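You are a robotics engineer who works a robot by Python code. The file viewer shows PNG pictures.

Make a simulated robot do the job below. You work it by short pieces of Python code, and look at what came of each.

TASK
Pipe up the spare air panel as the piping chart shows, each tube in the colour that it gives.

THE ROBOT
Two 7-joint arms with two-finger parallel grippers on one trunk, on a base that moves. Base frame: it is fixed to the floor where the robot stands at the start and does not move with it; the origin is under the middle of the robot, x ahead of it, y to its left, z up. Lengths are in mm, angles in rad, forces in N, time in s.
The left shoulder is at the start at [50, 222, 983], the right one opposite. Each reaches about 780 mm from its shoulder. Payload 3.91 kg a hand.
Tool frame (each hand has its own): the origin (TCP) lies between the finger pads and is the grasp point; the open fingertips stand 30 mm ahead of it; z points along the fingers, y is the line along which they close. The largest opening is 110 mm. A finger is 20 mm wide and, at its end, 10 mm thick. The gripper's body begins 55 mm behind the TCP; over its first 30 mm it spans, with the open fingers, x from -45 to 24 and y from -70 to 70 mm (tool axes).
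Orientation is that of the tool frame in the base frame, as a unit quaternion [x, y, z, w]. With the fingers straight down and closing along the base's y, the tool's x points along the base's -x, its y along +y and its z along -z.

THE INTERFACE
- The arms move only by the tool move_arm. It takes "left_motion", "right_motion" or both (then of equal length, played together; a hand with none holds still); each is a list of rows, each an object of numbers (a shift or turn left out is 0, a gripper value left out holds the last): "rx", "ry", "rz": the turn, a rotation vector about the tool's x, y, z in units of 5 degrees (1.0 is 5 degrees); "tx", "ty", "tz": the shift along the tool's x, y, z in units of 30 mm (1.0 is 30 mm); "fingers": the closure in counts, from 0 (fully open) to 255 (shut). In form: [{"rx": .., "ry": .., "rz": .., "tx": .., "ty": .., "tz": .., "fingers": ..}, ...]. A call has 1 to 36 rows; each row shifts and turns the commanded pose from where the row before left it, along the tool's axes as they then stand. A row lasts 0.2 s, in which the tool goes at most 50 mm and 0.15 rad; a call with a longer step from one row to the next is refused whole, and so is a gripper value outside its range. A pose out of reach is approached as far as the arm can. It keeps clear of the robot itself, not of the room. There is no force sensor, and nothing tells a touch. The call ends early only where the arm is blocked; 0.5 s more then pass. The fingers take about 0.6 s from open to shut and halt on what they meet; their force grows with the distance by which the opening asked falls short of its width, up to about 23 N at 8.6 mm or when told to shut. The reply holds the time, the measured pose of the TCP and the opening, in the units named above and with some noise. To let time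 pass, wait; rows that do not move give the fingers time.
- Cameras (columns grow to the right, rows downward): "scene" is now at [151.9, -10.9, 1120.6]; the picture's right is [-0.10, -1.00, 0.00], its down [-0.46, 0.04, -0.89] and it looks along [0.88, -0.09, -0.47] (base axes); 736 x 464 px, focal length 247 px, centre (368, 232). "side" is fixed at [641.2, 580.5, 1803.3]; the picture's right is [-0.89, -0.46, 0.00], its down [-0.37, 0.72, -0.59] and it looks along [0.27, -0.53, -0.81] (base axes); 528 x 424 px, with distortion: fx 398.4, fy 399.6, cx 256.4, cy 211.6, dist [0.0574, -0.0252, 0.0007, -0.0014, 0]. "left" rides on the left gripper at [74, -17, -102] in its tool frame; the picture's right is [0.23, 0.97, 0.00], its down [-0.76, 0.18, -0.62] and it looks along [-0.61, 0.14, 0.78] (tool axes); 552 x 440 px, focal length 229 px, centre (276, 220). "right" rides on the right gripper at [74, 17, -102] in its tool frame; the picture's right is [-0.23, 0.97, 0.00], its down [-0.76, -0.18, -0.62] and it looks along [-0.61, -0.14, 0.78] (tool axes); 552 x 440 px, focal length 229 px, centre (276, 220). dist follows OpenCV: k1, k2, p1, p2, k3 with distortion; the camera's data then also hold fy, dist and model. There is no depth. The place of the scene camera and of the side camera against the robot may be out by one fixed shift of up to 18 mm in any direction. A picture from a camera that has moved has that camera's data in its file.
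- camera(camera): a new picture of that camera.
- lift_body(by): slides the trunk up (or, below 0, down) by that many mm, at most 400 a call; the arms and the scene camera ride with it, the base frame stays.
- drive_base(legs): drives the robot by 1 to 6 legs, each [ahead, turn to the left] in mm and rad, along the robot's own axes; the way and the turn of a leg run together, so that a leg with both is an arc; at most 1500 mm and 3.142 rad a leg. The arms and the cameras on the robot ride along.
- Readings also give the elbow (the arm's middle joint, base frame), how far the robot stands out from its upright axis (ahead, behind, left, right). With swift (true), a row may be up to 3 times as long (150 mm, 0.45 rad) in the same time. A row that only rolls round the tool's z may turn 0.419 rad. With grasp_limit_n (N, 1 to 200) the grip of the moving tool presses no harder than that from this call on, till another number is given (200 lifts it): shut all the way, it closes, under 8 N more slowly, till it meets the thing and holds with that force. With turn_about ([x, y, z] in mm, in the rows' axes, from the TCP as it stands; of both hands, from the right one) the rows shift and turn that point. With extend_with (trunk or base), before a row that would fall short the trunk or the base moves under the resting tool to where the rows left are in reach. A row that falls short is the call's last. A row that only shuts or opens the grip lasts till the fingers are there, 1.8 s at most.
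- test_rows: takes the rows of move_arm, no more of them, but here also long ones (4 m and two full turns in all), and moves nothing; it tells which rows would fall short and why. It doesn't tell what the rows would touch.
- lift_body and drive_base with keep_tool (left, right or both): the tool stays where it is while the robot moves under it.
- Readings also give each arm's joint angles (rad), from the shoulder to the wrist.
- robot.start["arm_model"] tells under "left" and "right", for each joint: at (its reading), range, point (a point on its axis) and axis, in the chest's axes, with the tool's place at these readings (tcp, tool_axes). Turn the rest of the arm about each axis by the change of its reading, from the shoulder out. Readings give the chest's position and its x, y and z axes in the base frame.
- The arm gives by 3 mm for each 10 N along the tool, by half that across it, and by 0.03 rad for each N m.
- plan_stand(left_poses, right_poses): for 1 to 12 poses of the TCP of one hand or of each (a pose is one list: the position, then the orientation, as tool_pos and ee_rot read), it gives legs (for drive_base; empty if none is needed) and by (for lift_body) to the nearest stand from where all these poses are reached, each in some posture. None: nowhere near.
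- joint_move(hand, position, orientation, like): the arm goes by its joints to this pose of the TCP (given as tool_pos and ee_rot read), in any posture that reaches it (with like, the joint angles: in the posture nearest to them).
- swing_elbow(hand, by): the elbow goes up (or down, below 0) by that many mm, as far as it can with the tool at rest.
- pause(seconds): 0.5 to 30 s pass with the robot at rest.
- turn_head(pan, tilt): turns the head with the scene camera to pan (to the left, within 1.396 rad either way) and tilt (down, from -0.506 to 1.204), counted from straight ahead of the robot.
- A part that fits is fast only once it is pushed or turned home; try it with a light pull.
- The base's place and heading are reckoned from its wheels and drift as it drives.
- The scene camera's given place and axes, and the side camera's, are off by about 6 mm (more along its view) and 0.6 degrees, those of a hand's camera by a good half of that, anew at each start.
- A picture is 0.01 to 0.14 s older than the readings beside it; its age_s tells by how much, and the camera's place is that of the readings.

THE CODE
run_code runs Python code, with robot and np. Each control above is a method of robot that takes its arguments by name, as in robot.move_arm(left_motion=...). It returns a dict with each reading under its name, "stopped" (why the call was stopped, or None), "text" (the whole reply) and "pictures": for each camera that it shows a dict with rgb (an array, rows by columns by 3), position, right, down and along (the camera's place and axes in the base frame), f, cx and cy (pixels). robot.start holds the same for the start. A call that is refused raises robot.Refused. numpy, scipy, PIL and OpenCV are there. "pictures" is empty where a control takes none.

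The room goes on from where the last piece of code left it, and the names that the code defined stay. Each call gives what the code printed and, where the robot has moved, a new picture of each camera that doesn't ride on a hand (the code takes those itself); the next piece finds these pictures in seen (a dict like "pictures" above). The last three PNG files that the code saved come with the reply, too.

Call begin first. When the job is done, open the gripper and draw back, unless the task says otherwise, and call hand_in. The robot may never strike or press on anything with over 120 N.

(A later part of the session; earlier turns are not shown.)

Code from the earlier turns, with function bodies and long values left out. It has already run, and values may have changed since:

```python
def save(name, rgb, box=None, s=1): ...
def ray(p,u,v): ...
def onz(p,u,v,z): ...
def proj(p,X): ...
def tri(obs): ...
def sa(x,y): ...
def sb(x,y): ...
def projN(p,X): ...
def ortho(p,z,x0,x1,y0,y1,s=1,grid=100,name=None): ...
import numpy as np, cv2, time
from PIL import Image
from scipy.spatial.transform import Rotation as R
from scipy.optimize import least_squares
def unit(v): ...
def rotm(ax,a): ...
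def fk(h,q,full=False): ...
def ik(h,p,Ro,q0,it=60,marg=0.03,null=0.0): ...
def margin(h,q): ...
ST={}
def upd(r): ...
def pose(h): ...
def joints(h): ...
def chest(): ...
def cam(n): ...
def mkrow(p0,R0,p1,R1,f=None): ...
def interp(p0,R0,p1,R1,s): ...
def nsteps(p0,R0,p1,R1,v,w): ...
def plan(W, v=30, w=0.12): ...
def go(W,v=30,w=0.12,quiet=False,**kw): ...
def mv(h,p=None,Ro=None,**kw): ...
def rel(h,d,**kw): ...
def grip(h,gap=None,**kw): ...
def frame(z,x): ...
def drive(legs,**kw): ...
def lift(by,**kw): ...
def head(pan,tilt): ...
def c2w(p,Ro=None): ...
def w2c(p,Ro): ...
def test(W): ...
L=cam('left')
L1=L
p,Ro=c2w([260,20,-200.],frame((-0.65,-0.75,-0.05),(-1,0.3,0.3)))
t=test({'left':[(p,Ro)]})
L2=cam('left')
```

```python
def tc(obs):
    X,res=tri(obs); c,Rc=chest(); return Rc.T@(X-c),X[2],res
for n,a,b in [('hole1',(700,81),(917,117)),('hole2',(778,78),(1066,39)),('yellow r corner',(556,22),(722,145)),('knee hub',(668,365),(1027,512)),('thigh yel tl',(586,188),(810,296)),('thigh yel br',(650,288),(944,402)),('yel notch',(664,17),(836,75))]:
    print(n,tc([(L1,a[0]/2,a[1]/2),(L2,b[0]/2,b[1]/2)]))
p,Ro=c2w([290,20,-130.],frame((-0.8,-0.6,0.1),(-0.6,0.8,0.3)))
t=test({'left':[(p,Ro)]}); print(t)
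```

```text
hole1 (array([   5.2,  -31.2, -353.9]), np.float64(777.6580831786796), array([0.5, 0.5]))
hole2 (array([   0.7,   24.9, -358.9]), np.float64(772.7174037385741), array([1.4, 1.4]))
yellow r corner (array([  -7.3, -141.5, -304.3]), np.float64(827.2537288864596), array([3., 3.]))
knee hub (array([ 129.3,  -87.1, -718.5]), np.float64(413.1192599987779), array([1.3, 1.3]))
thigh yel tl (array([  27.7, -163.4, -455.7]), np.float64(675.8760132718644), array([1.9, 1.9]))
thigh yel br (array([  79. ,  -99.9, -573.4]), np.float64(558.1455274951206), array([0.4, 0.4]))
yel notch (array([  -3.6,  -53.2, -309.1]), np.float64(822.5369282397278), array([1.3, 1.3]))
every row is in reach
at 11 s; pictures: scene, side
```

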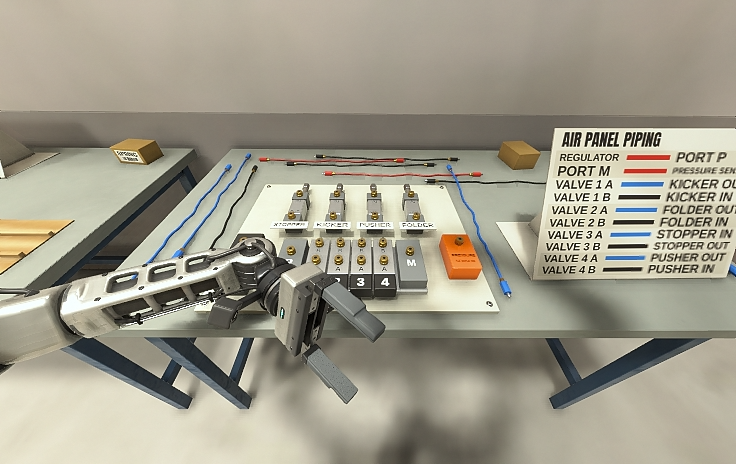

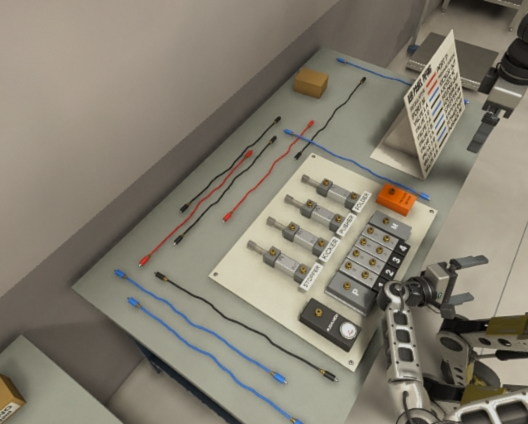

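```python
mv('left',p,Ro); L3=cam('left'); save('a.png',L3['rgb'],None,1.5)
p,Ro=c2w([260,60,-200.],frame((-0.85,-0.5,0.0),(-0.5,0.8,0.6)))
t=test({'left':[(p,Ro)]}); print(t)
if 'every' in t:
    mv('left',p,Ro); L4=cam('left'); save('b.png',L4['rgb'],None,1.5)
```

```text
left at [ 435.   -38.4 1003.7] err [-0.6  0.6  2.1] ang 0.4 gap 110.3 q [0.91, 0.54, -1.15, 1.65, -0.46, 1.53, -2.79]
every row is in reach
left at [411.    3.3 931.8] err [-0.1 -1.5  0.2] ang 1.0 gap 110.3 q [0.87, 0.63, -1.3, 1.64, -0.56, 1.63, -2.7]
at 14 s; pictures: scene, side, a.png, b.png
```

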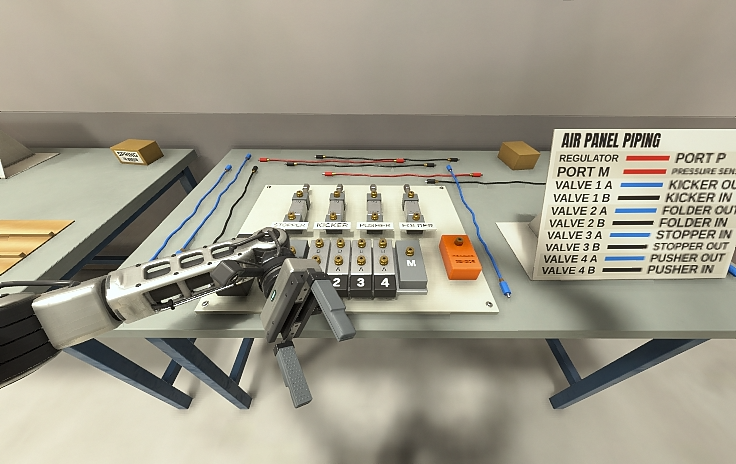

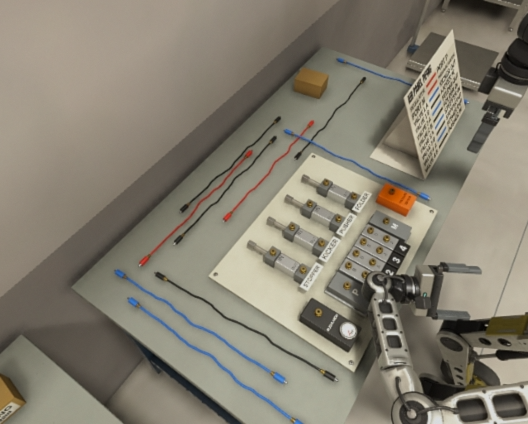

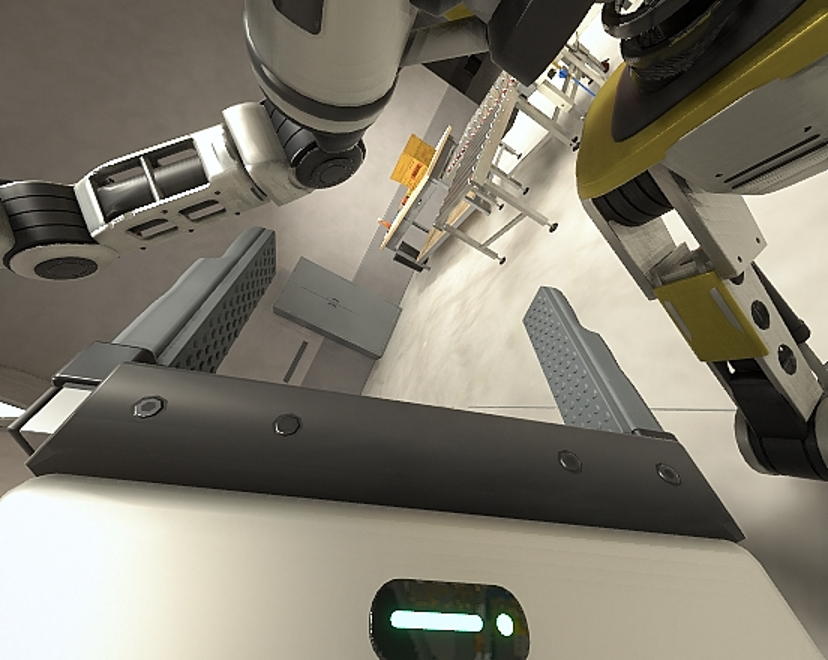

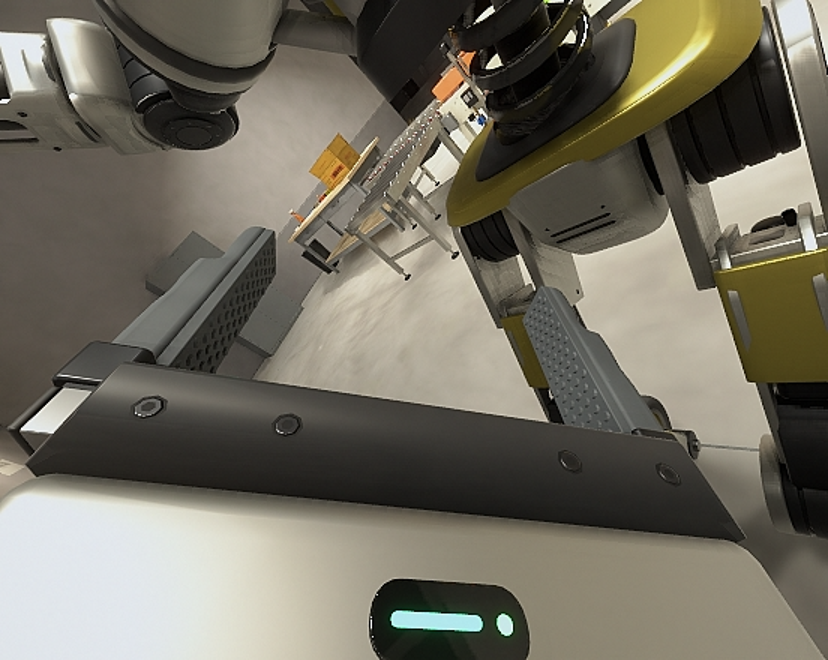

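```python
TH=-0.127
RT=rotm([0,0,1],TH)
def T(u,v,z): return RT@np.array([u,v,z],float)
def toT(p): return RT.T@np.array(p,float)
def Fr(z,x): return frame(RT@np.array(z,float),RT@np.array(x,float))
RD=Fr((0,0,-1),(-1,0,0))
print(toT([612,23,869]),toT([854,71,865]),toT([681,173,869]),toT([629,-280,868]))
go({'left':[(T(480,100,1050),RD)]})
drive([[130,0]])
mv('left',T(640,120,1000),RD)
L=cam('left'); save('a.png',L['rgb'],(0,0,552,300),3)
```

```text
[604.2 100.3 869. ] [838.1 178.6 865. ] [653.6 257.9 869. ] [ 659.4 -198.1  868. ]
left at [ 486.6   38.4 1048.4] err [-2.2  0.  -1.6] ang 0.4 gap 110.3 q [1.78, 0.64, -1.4, 2.12, -1.27, 1.73, -1.62]
base [272.8, -36.8, -0.132] None stands [437.0, 293.0, 446.0, 380.0]
left at [651.   37.5 998.4] err [ 1.  -0.5 -1.6] ang 0.2 gap 110.3 q [1.66, 0.7, -1.47, 2.06, -1.43, 1.68, -1.76]
at 20 s; pictures: scene, side, a.png
```

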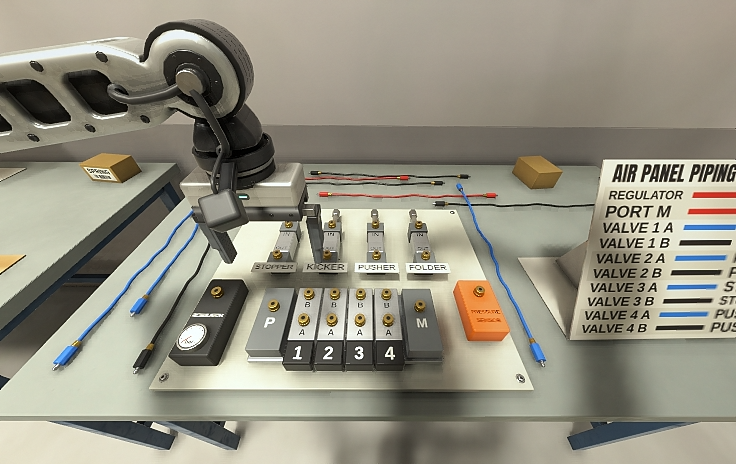

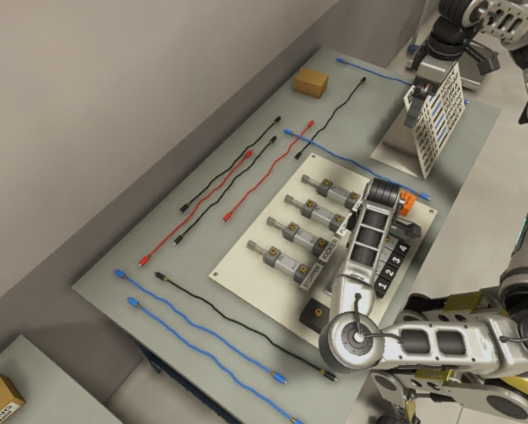

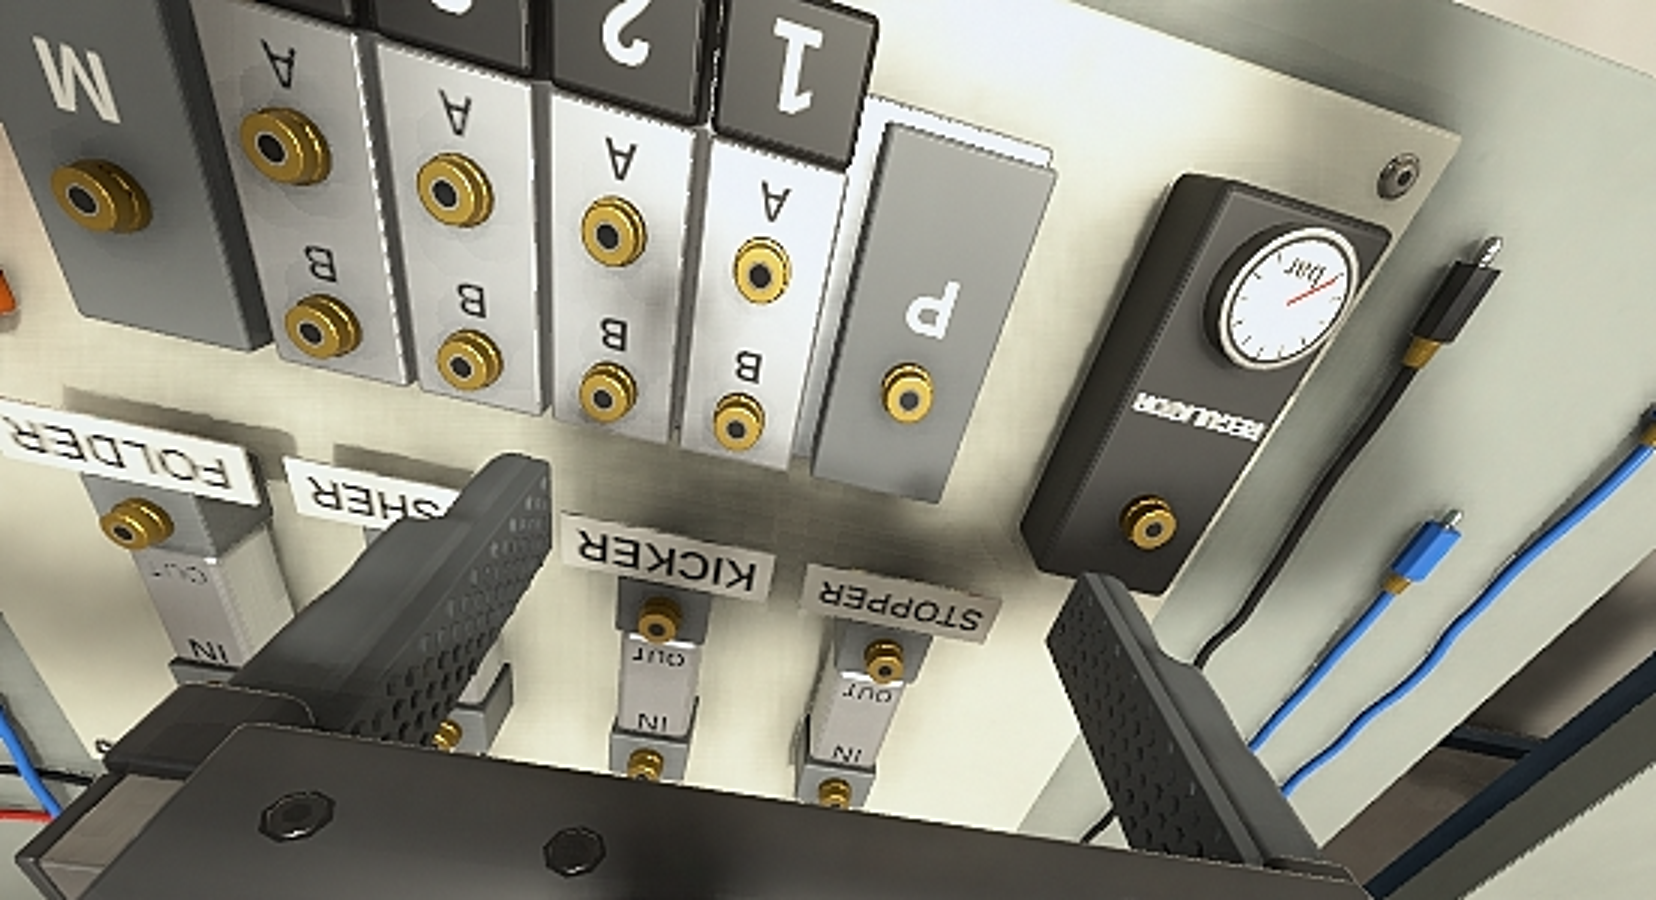

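```python
for n,a,b in [('chart TL',(1093,73),(1033,235)),('chart TR',(1573,78),(1177,30)),('chart BL',(1098,414),(1092,476)),('foot back L',(1000,320),(930,412))]:
    X,res=tri([sa(*a),sb(*b)]); print(n,toT(X),res)
PN={'REG':(654,258),'P':(629,155),'M':(629,-89),'SENS':(659,-198)}
for i in range(4):
    PN['%dA'%(i+1)]=(604,100-44.7*i); PN['%dB'%(i+1)]=(654,100-44.7*i)
for i,n in enumerate(['STOP','KICK','PUSH','FOLD']):
    PN[n+'_OUT']=(740,178-99*i); PN[n+'_IN']=(838,178-99*i)
PORT={k:T(*v,868) for k,v in PN.items()}
def patch(p,X,half=16,s=6):
    a=np.arange(-half*s,half*s+1)/s
    A,B=np.meshgrid(a,a)
    G=np.stack([X[0]-B,X[1]-A,np.full_like(A,X[2])],-1)
    u,v=projN(p,G)
    return cv2.remap(p['rgb'],u.astype(np.float32),v.astype(np.float32),cv2.INTER_CUBIC),G
def findport(p,X,half=20,search=11,dbg=False):
    s=4; uv=proj(p,X); H,W=p['rgb'].shape[:2]
    if (X-p['position'])@p['along']<20 or not(8<uv[0]<W-8 and 8<uv[1]<H-8): return None
    im,G=patch(p,X,half,s); f=im.astype(np.float32)
    yel=(f[...,0]+f[...,1])/2-f[...,2]          # brass is yellow
    yel=yel/(f.mean(2)+25)
    n=int(9*s); yy,xx=np.mgrid[-n:n+1,-n:n+1]/s; rr=np.hypot(xx,yy)
    kin=(rr<3.2).astype(np.float32); kin/=kin.sum()
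    ring=((rr>5.2)&(rr<7.5)).astype(np.float32); ring/=ring.sum()
    red=f[...,0]
    yr=cv2.filter2D(yel,-1,ring); yi=cv2.filter2D(yel,-1,kin); ri=cv2.filter2D(red,-1,kin); rg=cv2.filter2D(red,-1,ring)
    sc=np.clip(yr,0,0.8)*np.clip((rg-ri)/(rg+10),0,1)
    m=np.hypot(G[...,0]-X[0],G[...,1]-X[1])<search
    sc=sc*m; j,i=np.unravel_index(sc.argmax(),sc.shape)
    if sc[j,i]<0.15: return None
    # refine: centroid of dark
    Y,Xg=np.mgrid[:im.shape[0],:im.shape[1]]; cx,cy=float(i),float(j)
    for _ in range(4):
        d=np.hypot(Xg-cx,Y-cy)/s; w=np.clip((ri[j,i]+0.6*(rg[j,i]-ri[j,i]))-red,0,None)*(d<4.8)
        if w.sum()<=0: return None
        cx,cy=(w*Xg).sum()/w.sum(),(w*Y).sum()/w.sum()
    P=np.array([X[0]-(cy/s-half),X[1]-(cx/s-half),X[2]])
    return proj(p,P),P,float(sc[j,i])
def showdet(p,det,name,s=3,box=None):
    im=cv2.resize(p['rgb'],None,fx=s,fy=s,interpolation=cv2.INTER_CUBIC)
    for k,uv in det.items():
        c=(int(round((uv[0]+0.5)*s-0.5)),int(round((uv[1]+0.5)*s-0.5))); cv2.drawMarker(im,c,(255,0,255),0,7,1); cv2.putText(im,str(k),(c[0]+8,c[1]),0,0.4,(255,0,255),1)
    if box: im=im[box[1]*s:box[3]*s,box[0]*s:box[2]*s]
    Image.fromarray(im).save(name)
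det={}
for k,X in PORT.items():
    d=findport(L,X,half=30,search=20)
    if d: det[k]=d[0]; print(k,toT(d[1]),round(d[2],2))
showdet(L,det,'a.png',2,(0,0,552,300))
```

```text
chart TL [ 747.6 -347.6 1070.8] [3.5 3.5]
chart TR [ 756.9 -769.6 1068. ] [5.1 5.1]
chart BL [ 601.5 -352.4  812.4] [6.1 6.1]
foot back L [ 786.7 -348.8  808.5] [4. 4.]
REG [658.7 248.5 868. ] 0.33
P [633.9 144.2 868. ] 0.31
M [ 633.9 -101.   868. ] 0.38
1A [609.   89.5 868. ] 0.38
1B [656.8  89.3 868. ] 0.34
2A [608.9  44.5 868. ] 0.41
2B [656.8  44.4 868. ] 0.36
3A [608.9  -0.6 868. ] 0.39
3B [656.9  -0.6 868. ] 0.35
4A [608.9 -45.7 868. ] 0.42
4B [656.9 -45.8 868. ] 0.36
STOP_OUT [748.  168.6 868. ] 0.29
STOP_IN [829.8 166.1 868. ] 0.17
KICK_OUT [748.3  69.2 868. ] 0.32
KICK_IN [830.3  70.5 868. ] 0.16
FOLD_OUT [ 748.9 -131.   868. ] 0.3
at 20 s; pictures: a.png
```

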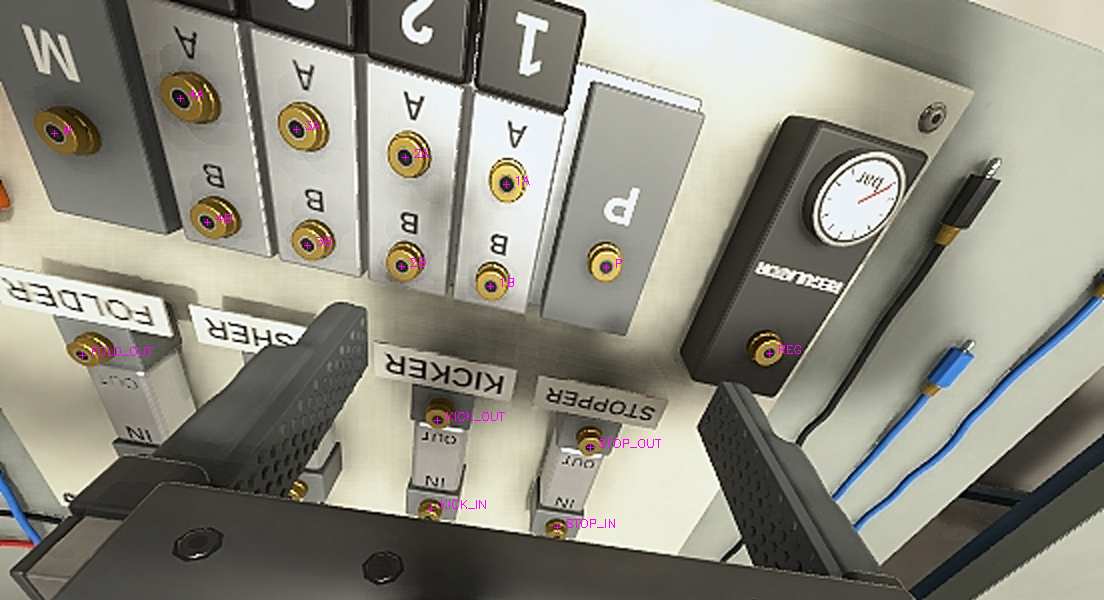

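```python
for k in PN:
    PN[k]=(PN[k][0]+4,PN[k][1]-10.5)
for i,n in enumerate(['STOP','KICK','PUSH','FOLD']):
    PN[n+'_OUT']=(748,169-100*i); PN[n+'_IN']=(846,169-100*i)
PORT={k:T(*v,868) for k,v in PN.items()}
def shot(h):
    p=cam(h); p=dict(p); p['h']=h; p['tp'],p['tR']=pose(h); p['q']=joints(h); p['base']=list(ST['robot x, y, heading']); return p
def ori(az,tilt,roll=0):
    # fingers lean by tilt (deg) from straight down toward azimuth az (deg, table frame); camera on the under side
    a=np.radians(az); t=np.radians(tilt); hdir=np.array([np.cos(a),np.sin(a),0])
    z=hdir*np.sin(t)+np.array([0,0,-1])*np.cos(t); x=-hdir*np.cos(t)+np.array([0,0,-1])*np.sin(t)
    return Fr(z,x)@rotm([0,0,1],np.radians(roll))
VL=[shot('left')]
poses=[((740,80,1000),ori(0,0)),((760,40,970),ori(0,-20)),((660,60,980),ori(0,25)),((680,20,980),ori(-45,25)),((700,0,980),ori(-90,25)),((720,0,990),ori(-90,-10)),((760,20,990),ori(-135,10)),((720,60,1000),ori(-45,-15)),((700,100,980),ori(35,0))]
for pp,Ro in poses:
    t=test({'left':[(T(*pp),Ro)]})
    if 'every' not in t: print(pp,t); continue
    mv('left',T(*pp),Ro); robot.pause(seconds=0.5); upd(robot.pause(seconds=0.5)); VL.append(shot('left'))
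def mosaic(ims,name,cols=3,s=1):
    h,w=ims[0].shape[:2]; rows=(len(ims)+cols-1)//cols; M=np.zeros((rows*h,cols*w,3),np.uint8)
    for i,im in enumerate(ims): M[(i//cols)*h:(i//cols+1)*h,(i%cols)*w:(i%cols+1)*w]=im
    save(name,M,None,s)
mosaic([v['rgb'][:290] for v in VL[1:]],'a.png')
```

```text
left at [ 743.2  -14.5 1001.1] err [-1.  -0.1  1.1] ang 0.2 gap 110.3 q [1.66, 0.45, -1.49, 1.58, -1.49, 1.69, -2.0]
left at [759.6 -55.3 969.6] err [ 0.7  1.3 -0.4] ang 0.4 gap 110.3 q [1.57, 0.16, -1.5, 1.01, -1.33, 1.85, -2.24]
left at [661.6 -24.  979.9] err [-0.7  0.1 -0.1] ang 0.2 gap 110.3 q [1.69, 0.51, -1.61, 2.2, -1.91, 1.58, -1.44]
left at [677.2 -67.6 979.8] err [ 0.1 -1.3 -0.2] ang 0.7 gap 110.3 q [1.65, 0.56, -1.58, 2.07, -1.8, 1.25, -2.36]
(700, 0, 980) left hand would fall short: row 1 (row 1: joint 7 at its end (1 is at the shoulder); short by 12.0 mm and 0.332 rad; another posture of the arm reaches the last pose; with extend_with the robot looks for a place from which the rows are in reach)
(720, 0, 990) left hand would fall short: row 1 (row 1: joint 7 at its end (1 is at the shoulder); short by 19.0 mm and 0.401 rad; another posture of the arm reaches the last pose; with extend_with the robot looks for a place from which the rows are in reach)
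(760, 20, 990) left hand would fall short: row 1 (row 1: joint 7 at its end (1 is at the shoulder); short by 57.0 mm and 1.152 rad; another posture of the arm reaches the last pose; with extend_with the robot looks for a place from which the rows are in reach)
left at [ 720.6  -31.7 1002.2] err [-1.2 -0.   2.2] ang 0.1 gap 110.3 q [1.74, 0.27, -1.64, 1.4, -1.32, 1.82, -2.78]
left at [708.8  10.8 978.6] err [ 1.8  0.3 -1.4] ang 0.3 gap 110.3 q [1.8, 0.57, -1.74, 1.8, -1.39, 1.49, -1.32]
at 37 s; pictures: scene, side, a.png
```

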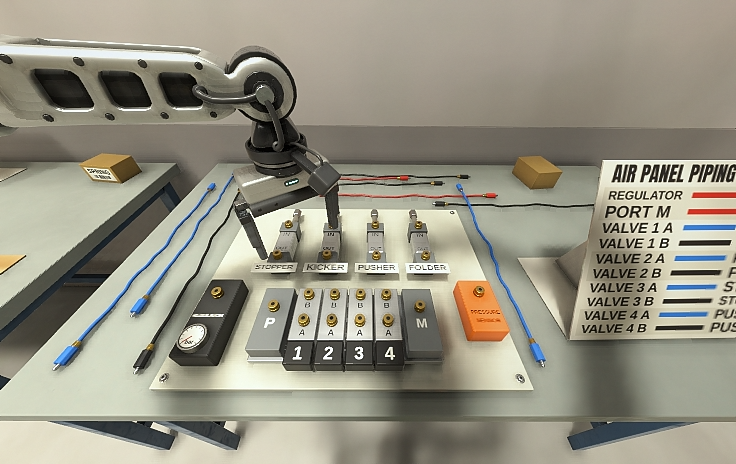

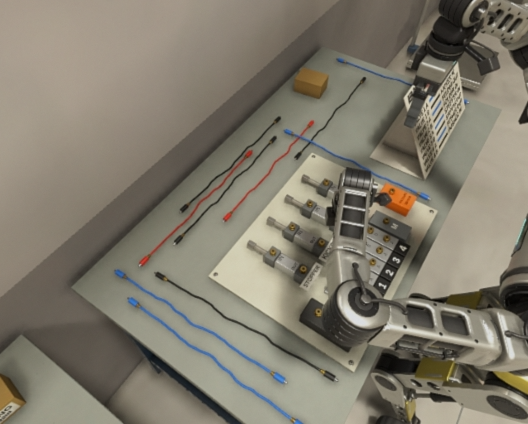

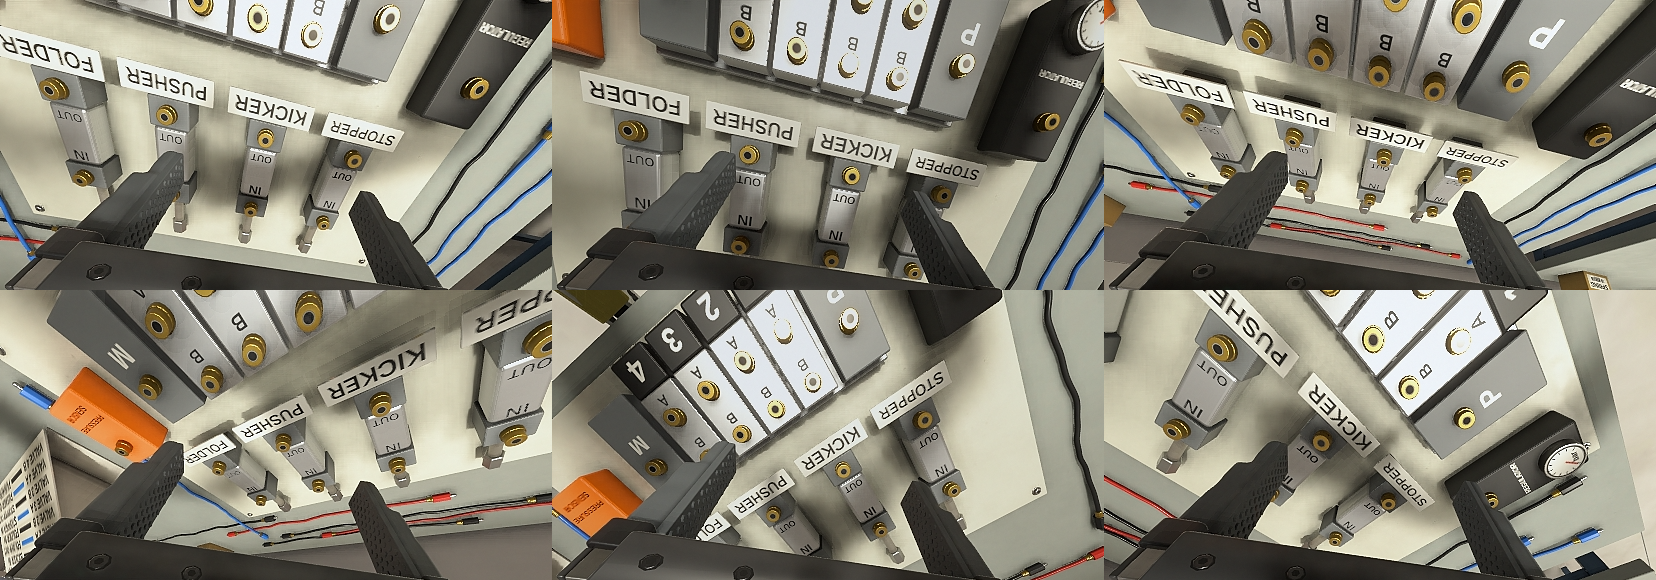

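```python
def still(s=0.5): return upd(robot.pause(seconds=s))
poses=[((700,100,980),ori(90,0)),((690,80,980),ori(90,20)),((680,60,980),ori(135,10)),((680,60,990),ori(180,10)),((640,60,990),ori(180,-20)),((700,100,1020),ori(90,0)),((680,330,1100),ori(10,10))]
for pp,Ro in poses:
    t=test({'left':[(T(*pp),Ro)]})
    if 'every' not in t: print(pp,t); continue
    mv('left',T(*pp),Ro,quiet=True); still(); VL.append(shot('left'))
VL=VL[:-1]
VR=[]
poses=[((660,-60,1000),ori(0,0)),((740,-30,1000),ori(0,0)),((760,0,970),ori(0,-20)),((660,0,980),ori(0,25)),((680,40,980),ori(45,25)),((720,0,1000),ori(45,-15)),((700,-30,980),ori(-35,0)),((700,-30,980),ori(-90,0)),((690,0,980),ori(-90,20)),((680,0,980),ori(-135,10)),((680,0,990),ori(-180,10)),((640,0,990),ori(-180,-20)),((700,-30,1020),ori(-90,0)),((660,-140,1120),ori(-10,10))]
for pp,Ro in poses:
    t=test({'right':[(T(*pp),Ro)]})
    if 'every' not in t: print(pp,t); continue
    mv('right',T(*pp),Ro,quiet=True); still(); VR.append(shot('right'))
mosaic([v['rgb'][:290] for v in VR[:12]],'a.png',cols=3)
```

```text
at 88 s; pictures: scene, side, a.png
```

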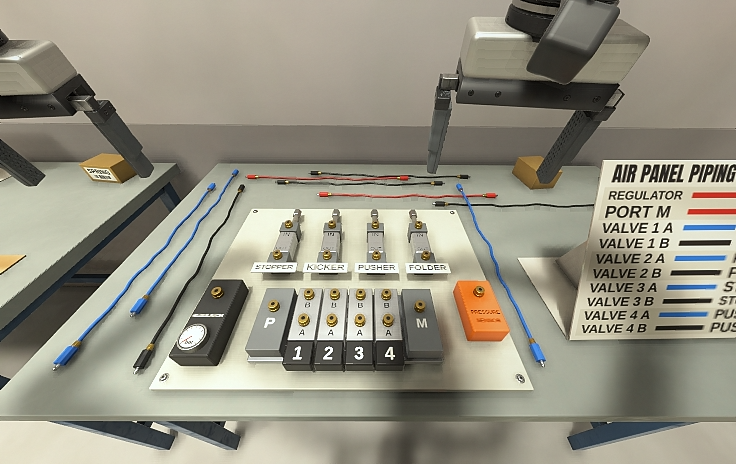

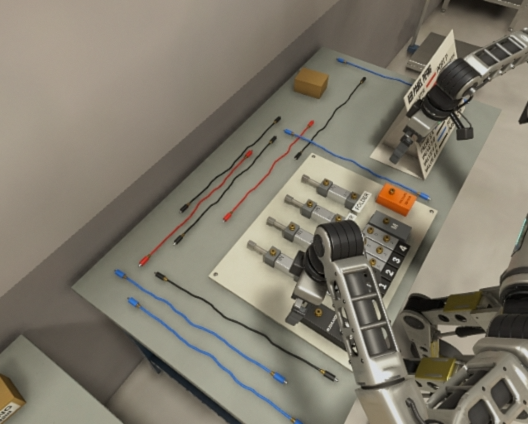

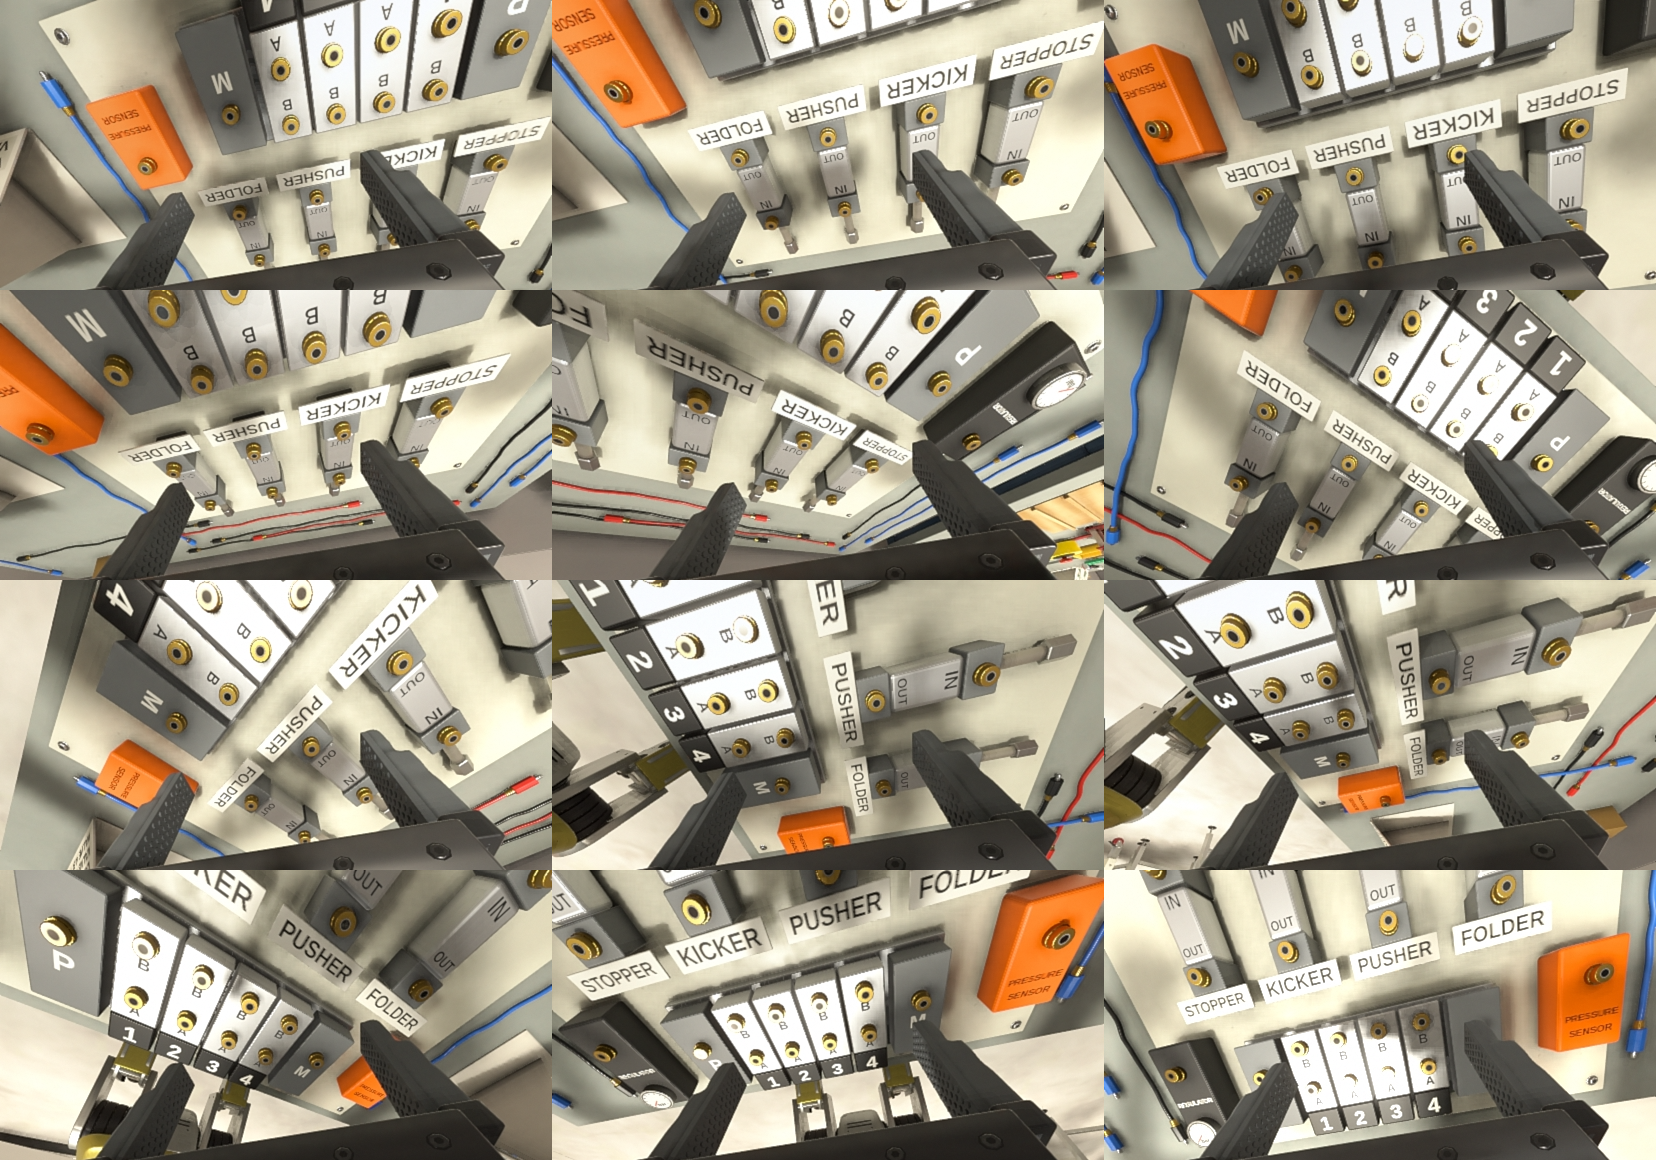

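```python
def camR(p): return np.array([p['right'],p['down'],p['along']]).T
NOM={}
for h,V in (('left',VL),('right',VR)):
    ts=np.array([v['tR'].T@(v['position']-v['tp']) for v in V]); Rs=R.from_matrix([v['tR'].T@camR(v) for v in V])
    NOM[h]=(ts.mean(0),Rs.mean().as_matrix()); print(h,ts.mean(0).round(2).tolist(),ts.std(0).round(2).tolist(),np.degrees((Rs*Rs.mean().inv()).magnitude()).round(2).tolist())
CAL={'left':np.zeros(6),'right':np.zeros(6)}
def fix(p,c=None):
    # use the picture's own (finer) camera pose, plus the calibrated offset of the mount
    h=p['h']; c=CAL[h] if c is None else c
    raw=p.get('raw') or (np.array(p['position'],float),R.from_matrix(camR(p)).as_matrix())
    q=dict(p); q['raw']=raw
    Rc=raw[1]@R.from_rotvec(c[3:6]).as_matrix(); q['position']=raw[0]+raw[1]@c[:3]
    q['right'],q['down'],q['along']=Rc.T
    if len(c)>6: q['f']=229.0*(1+c[6]); q['cx']=276+c[7]; q['cy']=220+c[8]
    return q
def detall(V,search):
    obs=[]
    for i,v in enumerate(V):
        w=fix(v)
        for k,X in PORT.items():
            uv=proj(w,X)
            if uv[1]>275: continue
            d=findport(w,X,half=20,search=search)
            if d and d[2]>0.22: obs.append((i,k,d[0]))
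    return obs
V=VL+VR; keys=list(PORT)
def ba(V,obs,nc=6,perview=0):
    def un(x):
        return {k:x[3*i:3*i+3] for i,k in enumerate(keys)},{'left':x[60:60+nc],'right':x[60+nc:60+2*nc]}
    idx={}
    for i,k,uv in obs: idx.setdefault(i,[]).append((k,uv))
    def res(x):
        P,C=un(x); out=[]
        for i,l in idx.items():
            c=C[V[i]['h']].copy()
            if perview: c[:6]+=x[60+2*nc+6*i:60+2*nc+6*i+6]
            w=fix(V[i],c); u,v=projN(w,np.array([P[k] for k,_ in l])); out.append((np.c_[u,v]-np.array([uv for _,uv in l])).ravel())
        if perview: out.append((x[60+2*nc:].reshape(-1,6)/np.array([1,1,1,.004,.004,.004])*perview).ravel())
        return np.concatenate(out)
    x0=np.r_[np.concatenate([PORT[k] for k in keys]),np.r_[CAL['left'],np.zeros(3)][:nc],np.r_[CAL['right'],np.zeros(3)][:nc],np.zeros(6*len(V) if perview else 0)]
    s=least_squares(res,x0,loss='soft_l1',f_scale=0.4,x_scale='jac',max_nfev=30)
    P,C=un(s.x); r=res(s.x)[:2*len(obs)].reshape(-1,2)
    return P,C,r,s.x[60+2*nc:].reshape(-1,6)
t0=time.time(); obs=detall(V,9); print(len(obs),time.time()-t0)
P,C,r,_=ba(V,obs); print(np.median(np.hypot(*r.T)),np.percentile(np.hypot(*r.T),90),time.time()-t0)
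for h in C: print(h,C[h][:3].round(2).tolist(),np.degrees(C[h][3:]).round(2).tolist())
for k in keys: print(k,toT(P[k]))
```

```text
left [73.89, -17.32, -102.14] [1.1, 1.02, 0.61] [0.12, 0.21, 0.18, 0.09, 0.13, 0.14, 0.05, 0.13, 0.28, 0.08, 0.1, 0.18, 0.12]
right [73.73, 17.77, -101.95] [1.03, 0.64, 0.73] [0.1, 0.18, 0.13, 0.17, 0.1, 0.11, 0.18, 0.08, 0.11, 0.16, 0.1, 0.17, 0.05, 0.17]
218 16.6464204788208
0.7430754883635193 1.8259832431529313 24.193209886550903
left [1.63, -0.64, 3.66] [-0.13, 0.29, -0.04]
right [5.02, -1.0, 4.21] [-0.04, -0.07, -0.01]
REG [659.7 253.  862.8]
P [635.2 149.  862.6]
M [636.  -96.6 865.5]
SENS [ 665.8 -206.9  865. ]
1A [610.   93.3 864.3]
1B [658.6  92.7 864.8]
2A [610.1  48.2 864.9]
2B [658.7  48.  865.2]
3A [610.8   2.9 865.1]
3B [658.7   3.4 865.3]
4A [611.1 -41.8 865.8]
4B [658.8 -41.7 865.2]
STOP_OUT [749.9 172.8 864.3]
STOP_IN [844.  172.1 865.5]
KICK_OUT [750.3  73.2 864.9]
KICK_IN [844.7  73.2 865. ]
PUSH_OUT [750.6 -26.4 865.2]
PUSH_IN [845.9 -26.5 864.9]
FOLD_OUT [ 750.8 -126.4  865.1]
FOLD_IN [ 848.4 -128.2  861.9]
at 88 s; pictures: none, as the robot has not moved
```

```python
PORT={k:P[k].copy() for k in keys}; CAL={h:C[h] for h in C}
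for k in keys: PORT[k][2]=865
obs=detall(V,4); print(len(obs))
P,C,r,pv=ba(V,obs,nc=6,perview=0.15); print(np.median(np.hypot(*r.T)),np.percentile(np.hypot(*r.T),90))
for h in C: print(h,C[h][:3].round(2).tolist(),np.degrees(C[h][3:6]).round(2).tolist())
for k in keys: print(k,toT(P[k]),sum(o[1]==k for o in obs))
for i,v in enumerate(V):
    n=sum(o[0]==i for o in obs)
    if n<5: continue
    h=v['h']; w0=fix(v,C[h]); w1=fix(v,C[h]+pv[i])
    tpc=v['tp']+v['tR']@NOM[h][0]
    print(i,h,n,'true-pic',toT(w1['position']-w0['position']),np.degrees(pv[i][3:]).round(2).tolist(),' tcp-pic',toT(tpc-v['position']),v['base'])
```

```text
229
0.05645033412728934 0.11239944180688481
left [1.75, -1.6, 3.4] [-0.35, 0.1, 0.27]
right [3.4, -1.14, 5.47] [0.04, 0.16, 0.3]
REG [661.3 252.9 864.5] 10
P [636.  148.  864.7] 7
M [635.5 -96.3 864.5] 15
SENS [ 665.1 -206.1  864.5] 12
1A [611.   93.3 864.7] 4
1B [658.8  93.1 864.7] 7
2A [610.9  48.4 864.6] 5
2B [658.8  48.3 864.6] 11
3A [610.8   3.5 864.5] 9
3B [658.7   3.4 864.6] 15
4A [610.7 -41.4 864.5] 15
4B [658.5 -41.5 864.6] 20
STOP_OUT [750.8 172.6 864.6] 17
STOP_IN [845.8 172.5 864.4] 9
KICK_OUT [750.5  72.9 864.6] 19
KICK_IN [845.4  72.6 864.5] 9
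PUSH_OUT [750.3 -26.9 864.4] 18
PUSH_IN [845.3 -27.2 864.4] 9
FOLD_OUT [ 750.  -126.6  864.5] 15
FOLD_IN [ 844.6 -126.9  864.7] 3
0 left 14 true-pic [ 0.7  0.6 -0.1] [0.03, 0.06, -0.06]  tcp-pic [-0.1  1.2 -1.4] [273.2, -36.8, -0.132]
1 left 8 true-pic [-0.2  0.2  0.3] [-0.05, -0.06, 0.05]  tcp-pic [-0.6 -0.4 -0.2] [273.2, -36.8, -0.132]
2 left 9 true-pic [0.3 1.6 0.1] [0.0, -0.13, 0.0]  tcp-pic [-0.5  2.4  0.2] [273.2, -36.8, -0.132]
3 left 11 true-pic [ 1.3 -0.4  0.1] [-0.01, -0.02, 0.09]  tcp-pic [1.1 0.6 0.1] [273.2, -36.8, -0.132]
4 left 12 true-pic [-0.   0.7 -1.3] [0.01, 0.13, 0.07]  tcp-pic [-1.4  1.3 -0.9] [273.2, -36.8, -0.132]
5 left 9 true-pic [0.  0.6 0.5] [-0.02, 0.09, -0.03]  tcp-pic [-0.6  0.8  1.3] [273.2, -36.8, -0.132]
6 left 7 true-pic [ 0.8 -0.2 -0.7] [0.0, 0.02, -0.04]  tcp-pic [ 1.2  0.  -0.3] [273.2, -36.8, -0.132]
7 left 6 true-pic [ 1.  -0.  -0.3] [-0.07, -0.0, -0.05]  tcp-pic [ 1.9  0.5 -0.2] [273.2, -36.8, -0.132]
8 left 8 true-pic [-0.   0.3  1.6] [0.09, 0.02, 0.01]  tcp-pic [-0.1  1.7  1.5] [273.2, -36.8, -0.132]
9 left 7 true-pic [ 0.8  0.7 -0. ] [0.01, 0.01, -0.03]  tcp-pic [ 0.5  0.7 -0.5] [273.2, -36.8, -0.132]
10 left 10 true-pic [ 0.9 -0.3 -1.1] [0.01, -0.07, 0.0]  tcp-pic [ 0.8 -0.3  0.2] [273.2, -36.8, -0.132]
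11 left 13 true-pic [-0.1 -0.   0.7] [-0.0, -0.11, 0.03]  tcp-pic [-0.   0.1  0.9] [273.2, -36.8, -0.132]
12 left 5 true-pic [ 0.6 -0.4  0.4] [0.0, 0.07, -0.05]  tcp-pic [ 0.8  1.  -0.1] [273.2, -36.8, -0.132]
13 right 12 true-pic [0.4 0.2 0.5] [-0.01, 0.01, 0.07]  tcp-pic [-1.2 -0.6  0.1] [273.2, -36.8, -0.132]
14 right 10 true-pic [-1.  -0.4  0.4] [0.03, -0.06, -0.05]  tcp-pic [-0.5 -0.6  1.3] [273.2, -36.8, -0.132]
15 right 9 true-pic [-0.5  0.2  0.2] [0.03, -0.01, -0.1]  tcp-pic [-0.8 -0.4  0.3] [273.2, -36.8, -0.132]
16 right 7 true-pic [-1.1  0.8 -0. ] [0.09, 0.01, 0.05]  tcp-pic [-1.4  1.   0.4] [273.2, -36.8, -0.132]
17 right 6 true-pic [-0.3 -1.   0.1] [0.0, 0.05, 0.03]  tcp-pic [-1.6  0.2 -0.1] [273.2, -36.8, -0.132]
18 right 9 true-pic [-0.4  0.2  0.7] [0.01, -0.02, 0.03]  tcp-pic [-0.9 -0.1 -0.1] [273.2, -36.8, -0.132]
19 right 8 true-pic [-0.1 -0.5 -0.7] [0.0, -0.08, 0.04]  tcp-pic [ 0.4  0.1 -0.8] [273.2, -36.8, -0.132]
20 right 6 true-pic [-1.  -0.7  0.4] [-0.1, -0.01, -0.0]  tcp-pic [-0.9 -2.   0.3] [273.2, -36.8, -0.132]
21 right 9 true-pic [-0.  -0.4 -0.1] [0.13, -0.01, 0.05]  tcp-pic [-0.2 -0.5  0.3] [273.2, -36.8, -0.132]
22 right 6 true-pic [-1.  -1.  -0.6] [-0.16, 0.13, -0.0]  tcp-pic [-1.1 -0.7 -0.7] [273.2, -36.8, -0.132]
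23 right 7 true-pic [-0.7 -0.2  0.9] [-0.07, 0.03, -0.05]  tcp-pic [-1.4 -0.3  1.1] [273.2, -36.8, -0.132]
24 right 9 true-pic [-0.4 -0.8 -0.2] [0.03, -0.07, 0.0]  tcp-pic [-1.  -0.4  0. ] [273.2, -36.8, -0.132]
25 right 6 true-pic [-0.1  0.6 -1.2] [0.05, 0.06, -0.02]  tcp-pic [-0.4  0.8 -0.9] [273.2, -36.8, -0.132]
26 right 6 true-pic [ 0.1 -0.2 -0.5] [-0.04, -0.04, -0.04]  tcp-pic [-0.4 -0.6 -1.4] [273.2, -36.8, -0.132]
at 88 s; pictures: none, as the robot has not moved
```

```python
PM={'REG':(50,227.5),'P':(25,122.5),'M':(25,-122.5),'SENS':(55,-232.5)}
for i in range(4):
    PM['%dA'%(i+1)]=(0,67.5-45*i); PM['%dB'%(i+1)]=(48,67.5-45*i)
for i,n in enumerate(['STOP','KICK','PUSH','FOLD']):
    PM[n+'_OUT']=(140,147.5-100*i); PM[n+'_IN']=(235,147.5-100*i)
PM={k:np.array([*v,0.]) for k,v in PM.items()}
def setpanel(x):
    global PAN,PORT
    PAN=np.array(x,float); Rp=rotm([0,0,1],PAN[3]); PORT={k:PAN[:3]+Rp@PM[k] for k in PM}
s=least_squares(lambda x:np.concatenate([x[:3]+x[4]*rotm([0,0,1],x[3])@PM[k]-P[k] for k in keys]),[600,-50,865,-0.127,1])
print(s.x.round(4).tolist(),np.abs(s.fun).max()); setpanel(s.x[:4])
def pnp(w,det,prior=(1.5,0.004)):
    # refine the camera pose of picture w on the port detections det {name:uv}
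    p0=np.array(w['position']); R0=camR(w); X=np.array([PORT[k] for k in det]); U=np.array([det[k] for k in det])
    def mk(x):
        q=dict(w); q['position']=p0+x[:3]; q['right'],q['down'],q['along']=(R.from_rotvec(x[3:]).as_matrix()@R0).T; return q
    def res(x):
        u,v=projN(mk(x),X); return np.r_[((np.c_[u,v]-U)/0.1).ravel(),x[:3]/prior[0],x[3:]/prior[1]]
    s=least_squares(res,np.zeros(6),loss='soft_l1',f_scale=2,x_scale=[1,1,1,.005,.005,.005])
    q=mk(s.x); q['pnp']=s.x; q['pres']=np.hypot(*(s.fun[:2*len(X)].reshape(-1,2)*0.1).T); return q
CAL={h:C[h] for h in C}
W=[]
for i,v in enumerate(V):
    det={k:uv for j,k,uv in obs if j==i}
    if len(det)>=5: W.append((v,pnp(fix(v),det,(20,0.05))))
# hand-eye: true camera = panel shift * tool * mount
def tool_avg(v):
    Rc=R.from_matrix(camR(v)).as_matrix(); h=v['h']
    R2=Rc@NOM[h][1].T; p2=v['position']-R2@NOM[h][0]
    return interp(v['tp'],v['tR'],p2,R2,0.5)
for h in NOM: print(h,NOM[h][0],NOM[h][1].round(3).tolist())
NOM={'left':(np.array([73.8,-17.4,-102.]),NOM['left'][1]),'right':(np.array([73.8,17.4,-102.]),NOM['right'][1])}
def res(x):
    out=[]
    dR=R.from_rotvec([0,0,x[3]]).as_matrix()
    for v,w in W:
        h=v['h']; c=x[4:10] if h=='left' else x[10:16]; tp,tR=tool_avg(v)
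        pc=tp+tR@(NOM[h][0]+c[:3]); Rc=tR@NOM[h][1]@R.from_rotvec(c[3:]).as_matrix()
        pw=PAN[:3]+x[:3]+dR@(w['position']-PAN[:3]); Rw=dR@camR(w)
        out+=[(pc-pw)/0.5,R.from_matrix(Rc@Rw.T).as_rotvec()/0.001]
    return np.concatenate(out)
s=least_squares(res,np.zeros(16)); print(s.x.round(4).tolist()); f=s.fun.reshape(-1,6); print(f[:,:3].std(0)*0.5,np.degrees(f[:,3:].std(0)*0.001).round(3).tolist())
print(np.sqrt(np.diag(np.linalg.inv(s.jac.T@s.jac))).round(3).tolist())
MOUNT={h:(NOM[h][0]+c[:3],NOM[h][1]@R.from_rotvec(c[3:]).as_matrix()) for h,c in (('left',s.x[4:10]),('right',s.x[10:16]))}
setpanel(PAN+s.x[:4]); print(PAN.round(4).tolist(),MOUNT['left'][0],MOUNT['right'][0])
def fix(v):
    q=dict(v); tp,tR=tool_avg(v); m=MOUNT[v['h']]; q['position']=tp+tR@m[0]; q['right'],q['down'],q['along']=(tR@m[1]).T; q['fixed']=True; return q
def look(h): return fix(shot(h))
def toolof(w):
    m=MOUNT[w['h']]; tR=camR(w)@m[1].T; return w['position']-tR@m[0],tR
```

```text
[609.1899, -51.6377, 864.5554, -0.1299, 0.9976] 0.18972924904164756
left [  73.9  -17.3 -102.1] [[0.227, -0.761, -0.607], [0.974, 0.178, 0.141], [0.0, -0.623, 0.782]]
right [  73.7   17.8 -102. ] [[-0.227, -0.762, -0.607], [0.974, -0.178, -0.141], [-0.001, -0.623, 0.782]]
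[-0.4023, 0.2147, 0.7896, -0.0014, -0.2949, 1.9854, 2.2321, -0.0061, 0.0011, 0.0059, -3.037, 2.9687, 3.6325, 0.0004, 0.0018, 0.0063]
[0.6 0.5 0.5] [0.061, 0.108, 0.057]
[0.103, 0.116, 0.391, 0.001, 0.144, 0.147, 0.402, 0.0, 0.001, 0.001, 0.141, 0.144, 0.401, 0.0, 0.001, 0.001]
[608.7875, -51.423, 865.345, -0.1313] [ 73.5 -15.4 -99.8] [ 70.8  20.4 -98.4]
at 88 s; pictures: none, as the robot has not moved
```

```python
print(toT([583,283,820]),toT([686,341,820]))
PV=[]
for pp,Ro in [((650,380,900),ori(0,0)),((620,370,870),ori(0,15)),((600,440,870),ori(90,15))]:
    t=test({'left':[(T(*pp),Ro)]})
    if 'every' not in t: print(pp,t); continue
    if not PV: mv('left',T(pp[0],pp[1],1000),Ro,quiet=True)
    else: go({'left':[(T(pp[0],pp[1],930),Ro)]},quiet=True)
    mv('left',T(*pp),Ro); still(); PV.append(look('left'))
for i,w in enumerate(PV): save('abc'[i]+'.png',w['rgb'],(0,0,552,280),2.5)
```

```text
[542.5 354.6 820. ] [637.3 425.1 820. ]
left at [691.6 292.8 900.2] err [-1.3 -1.8  0.2] ang 0.1 gap 110.3 q [1.77, 1.4, -1.93, 1.95, -1.6, 1.4, -2.59]
left at [661.2 289.4 868.4] err [-0.7  0.9 -1.6] ang 0.4 gap 110.3 q [1.66, 1.62, -1.96, 2.21, -1.92, 1.13, -2.46]
left at [651.5 358.9 870.9] err [ 0.6 -1.6  0.9] ang 0.1 gap 110.3 q [1.55, 1.56, -1.83, 2.08, -1.93, 1.46, -0.99]
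at 100 s; pictures: scene, side, a.png, b.png, c.png
```

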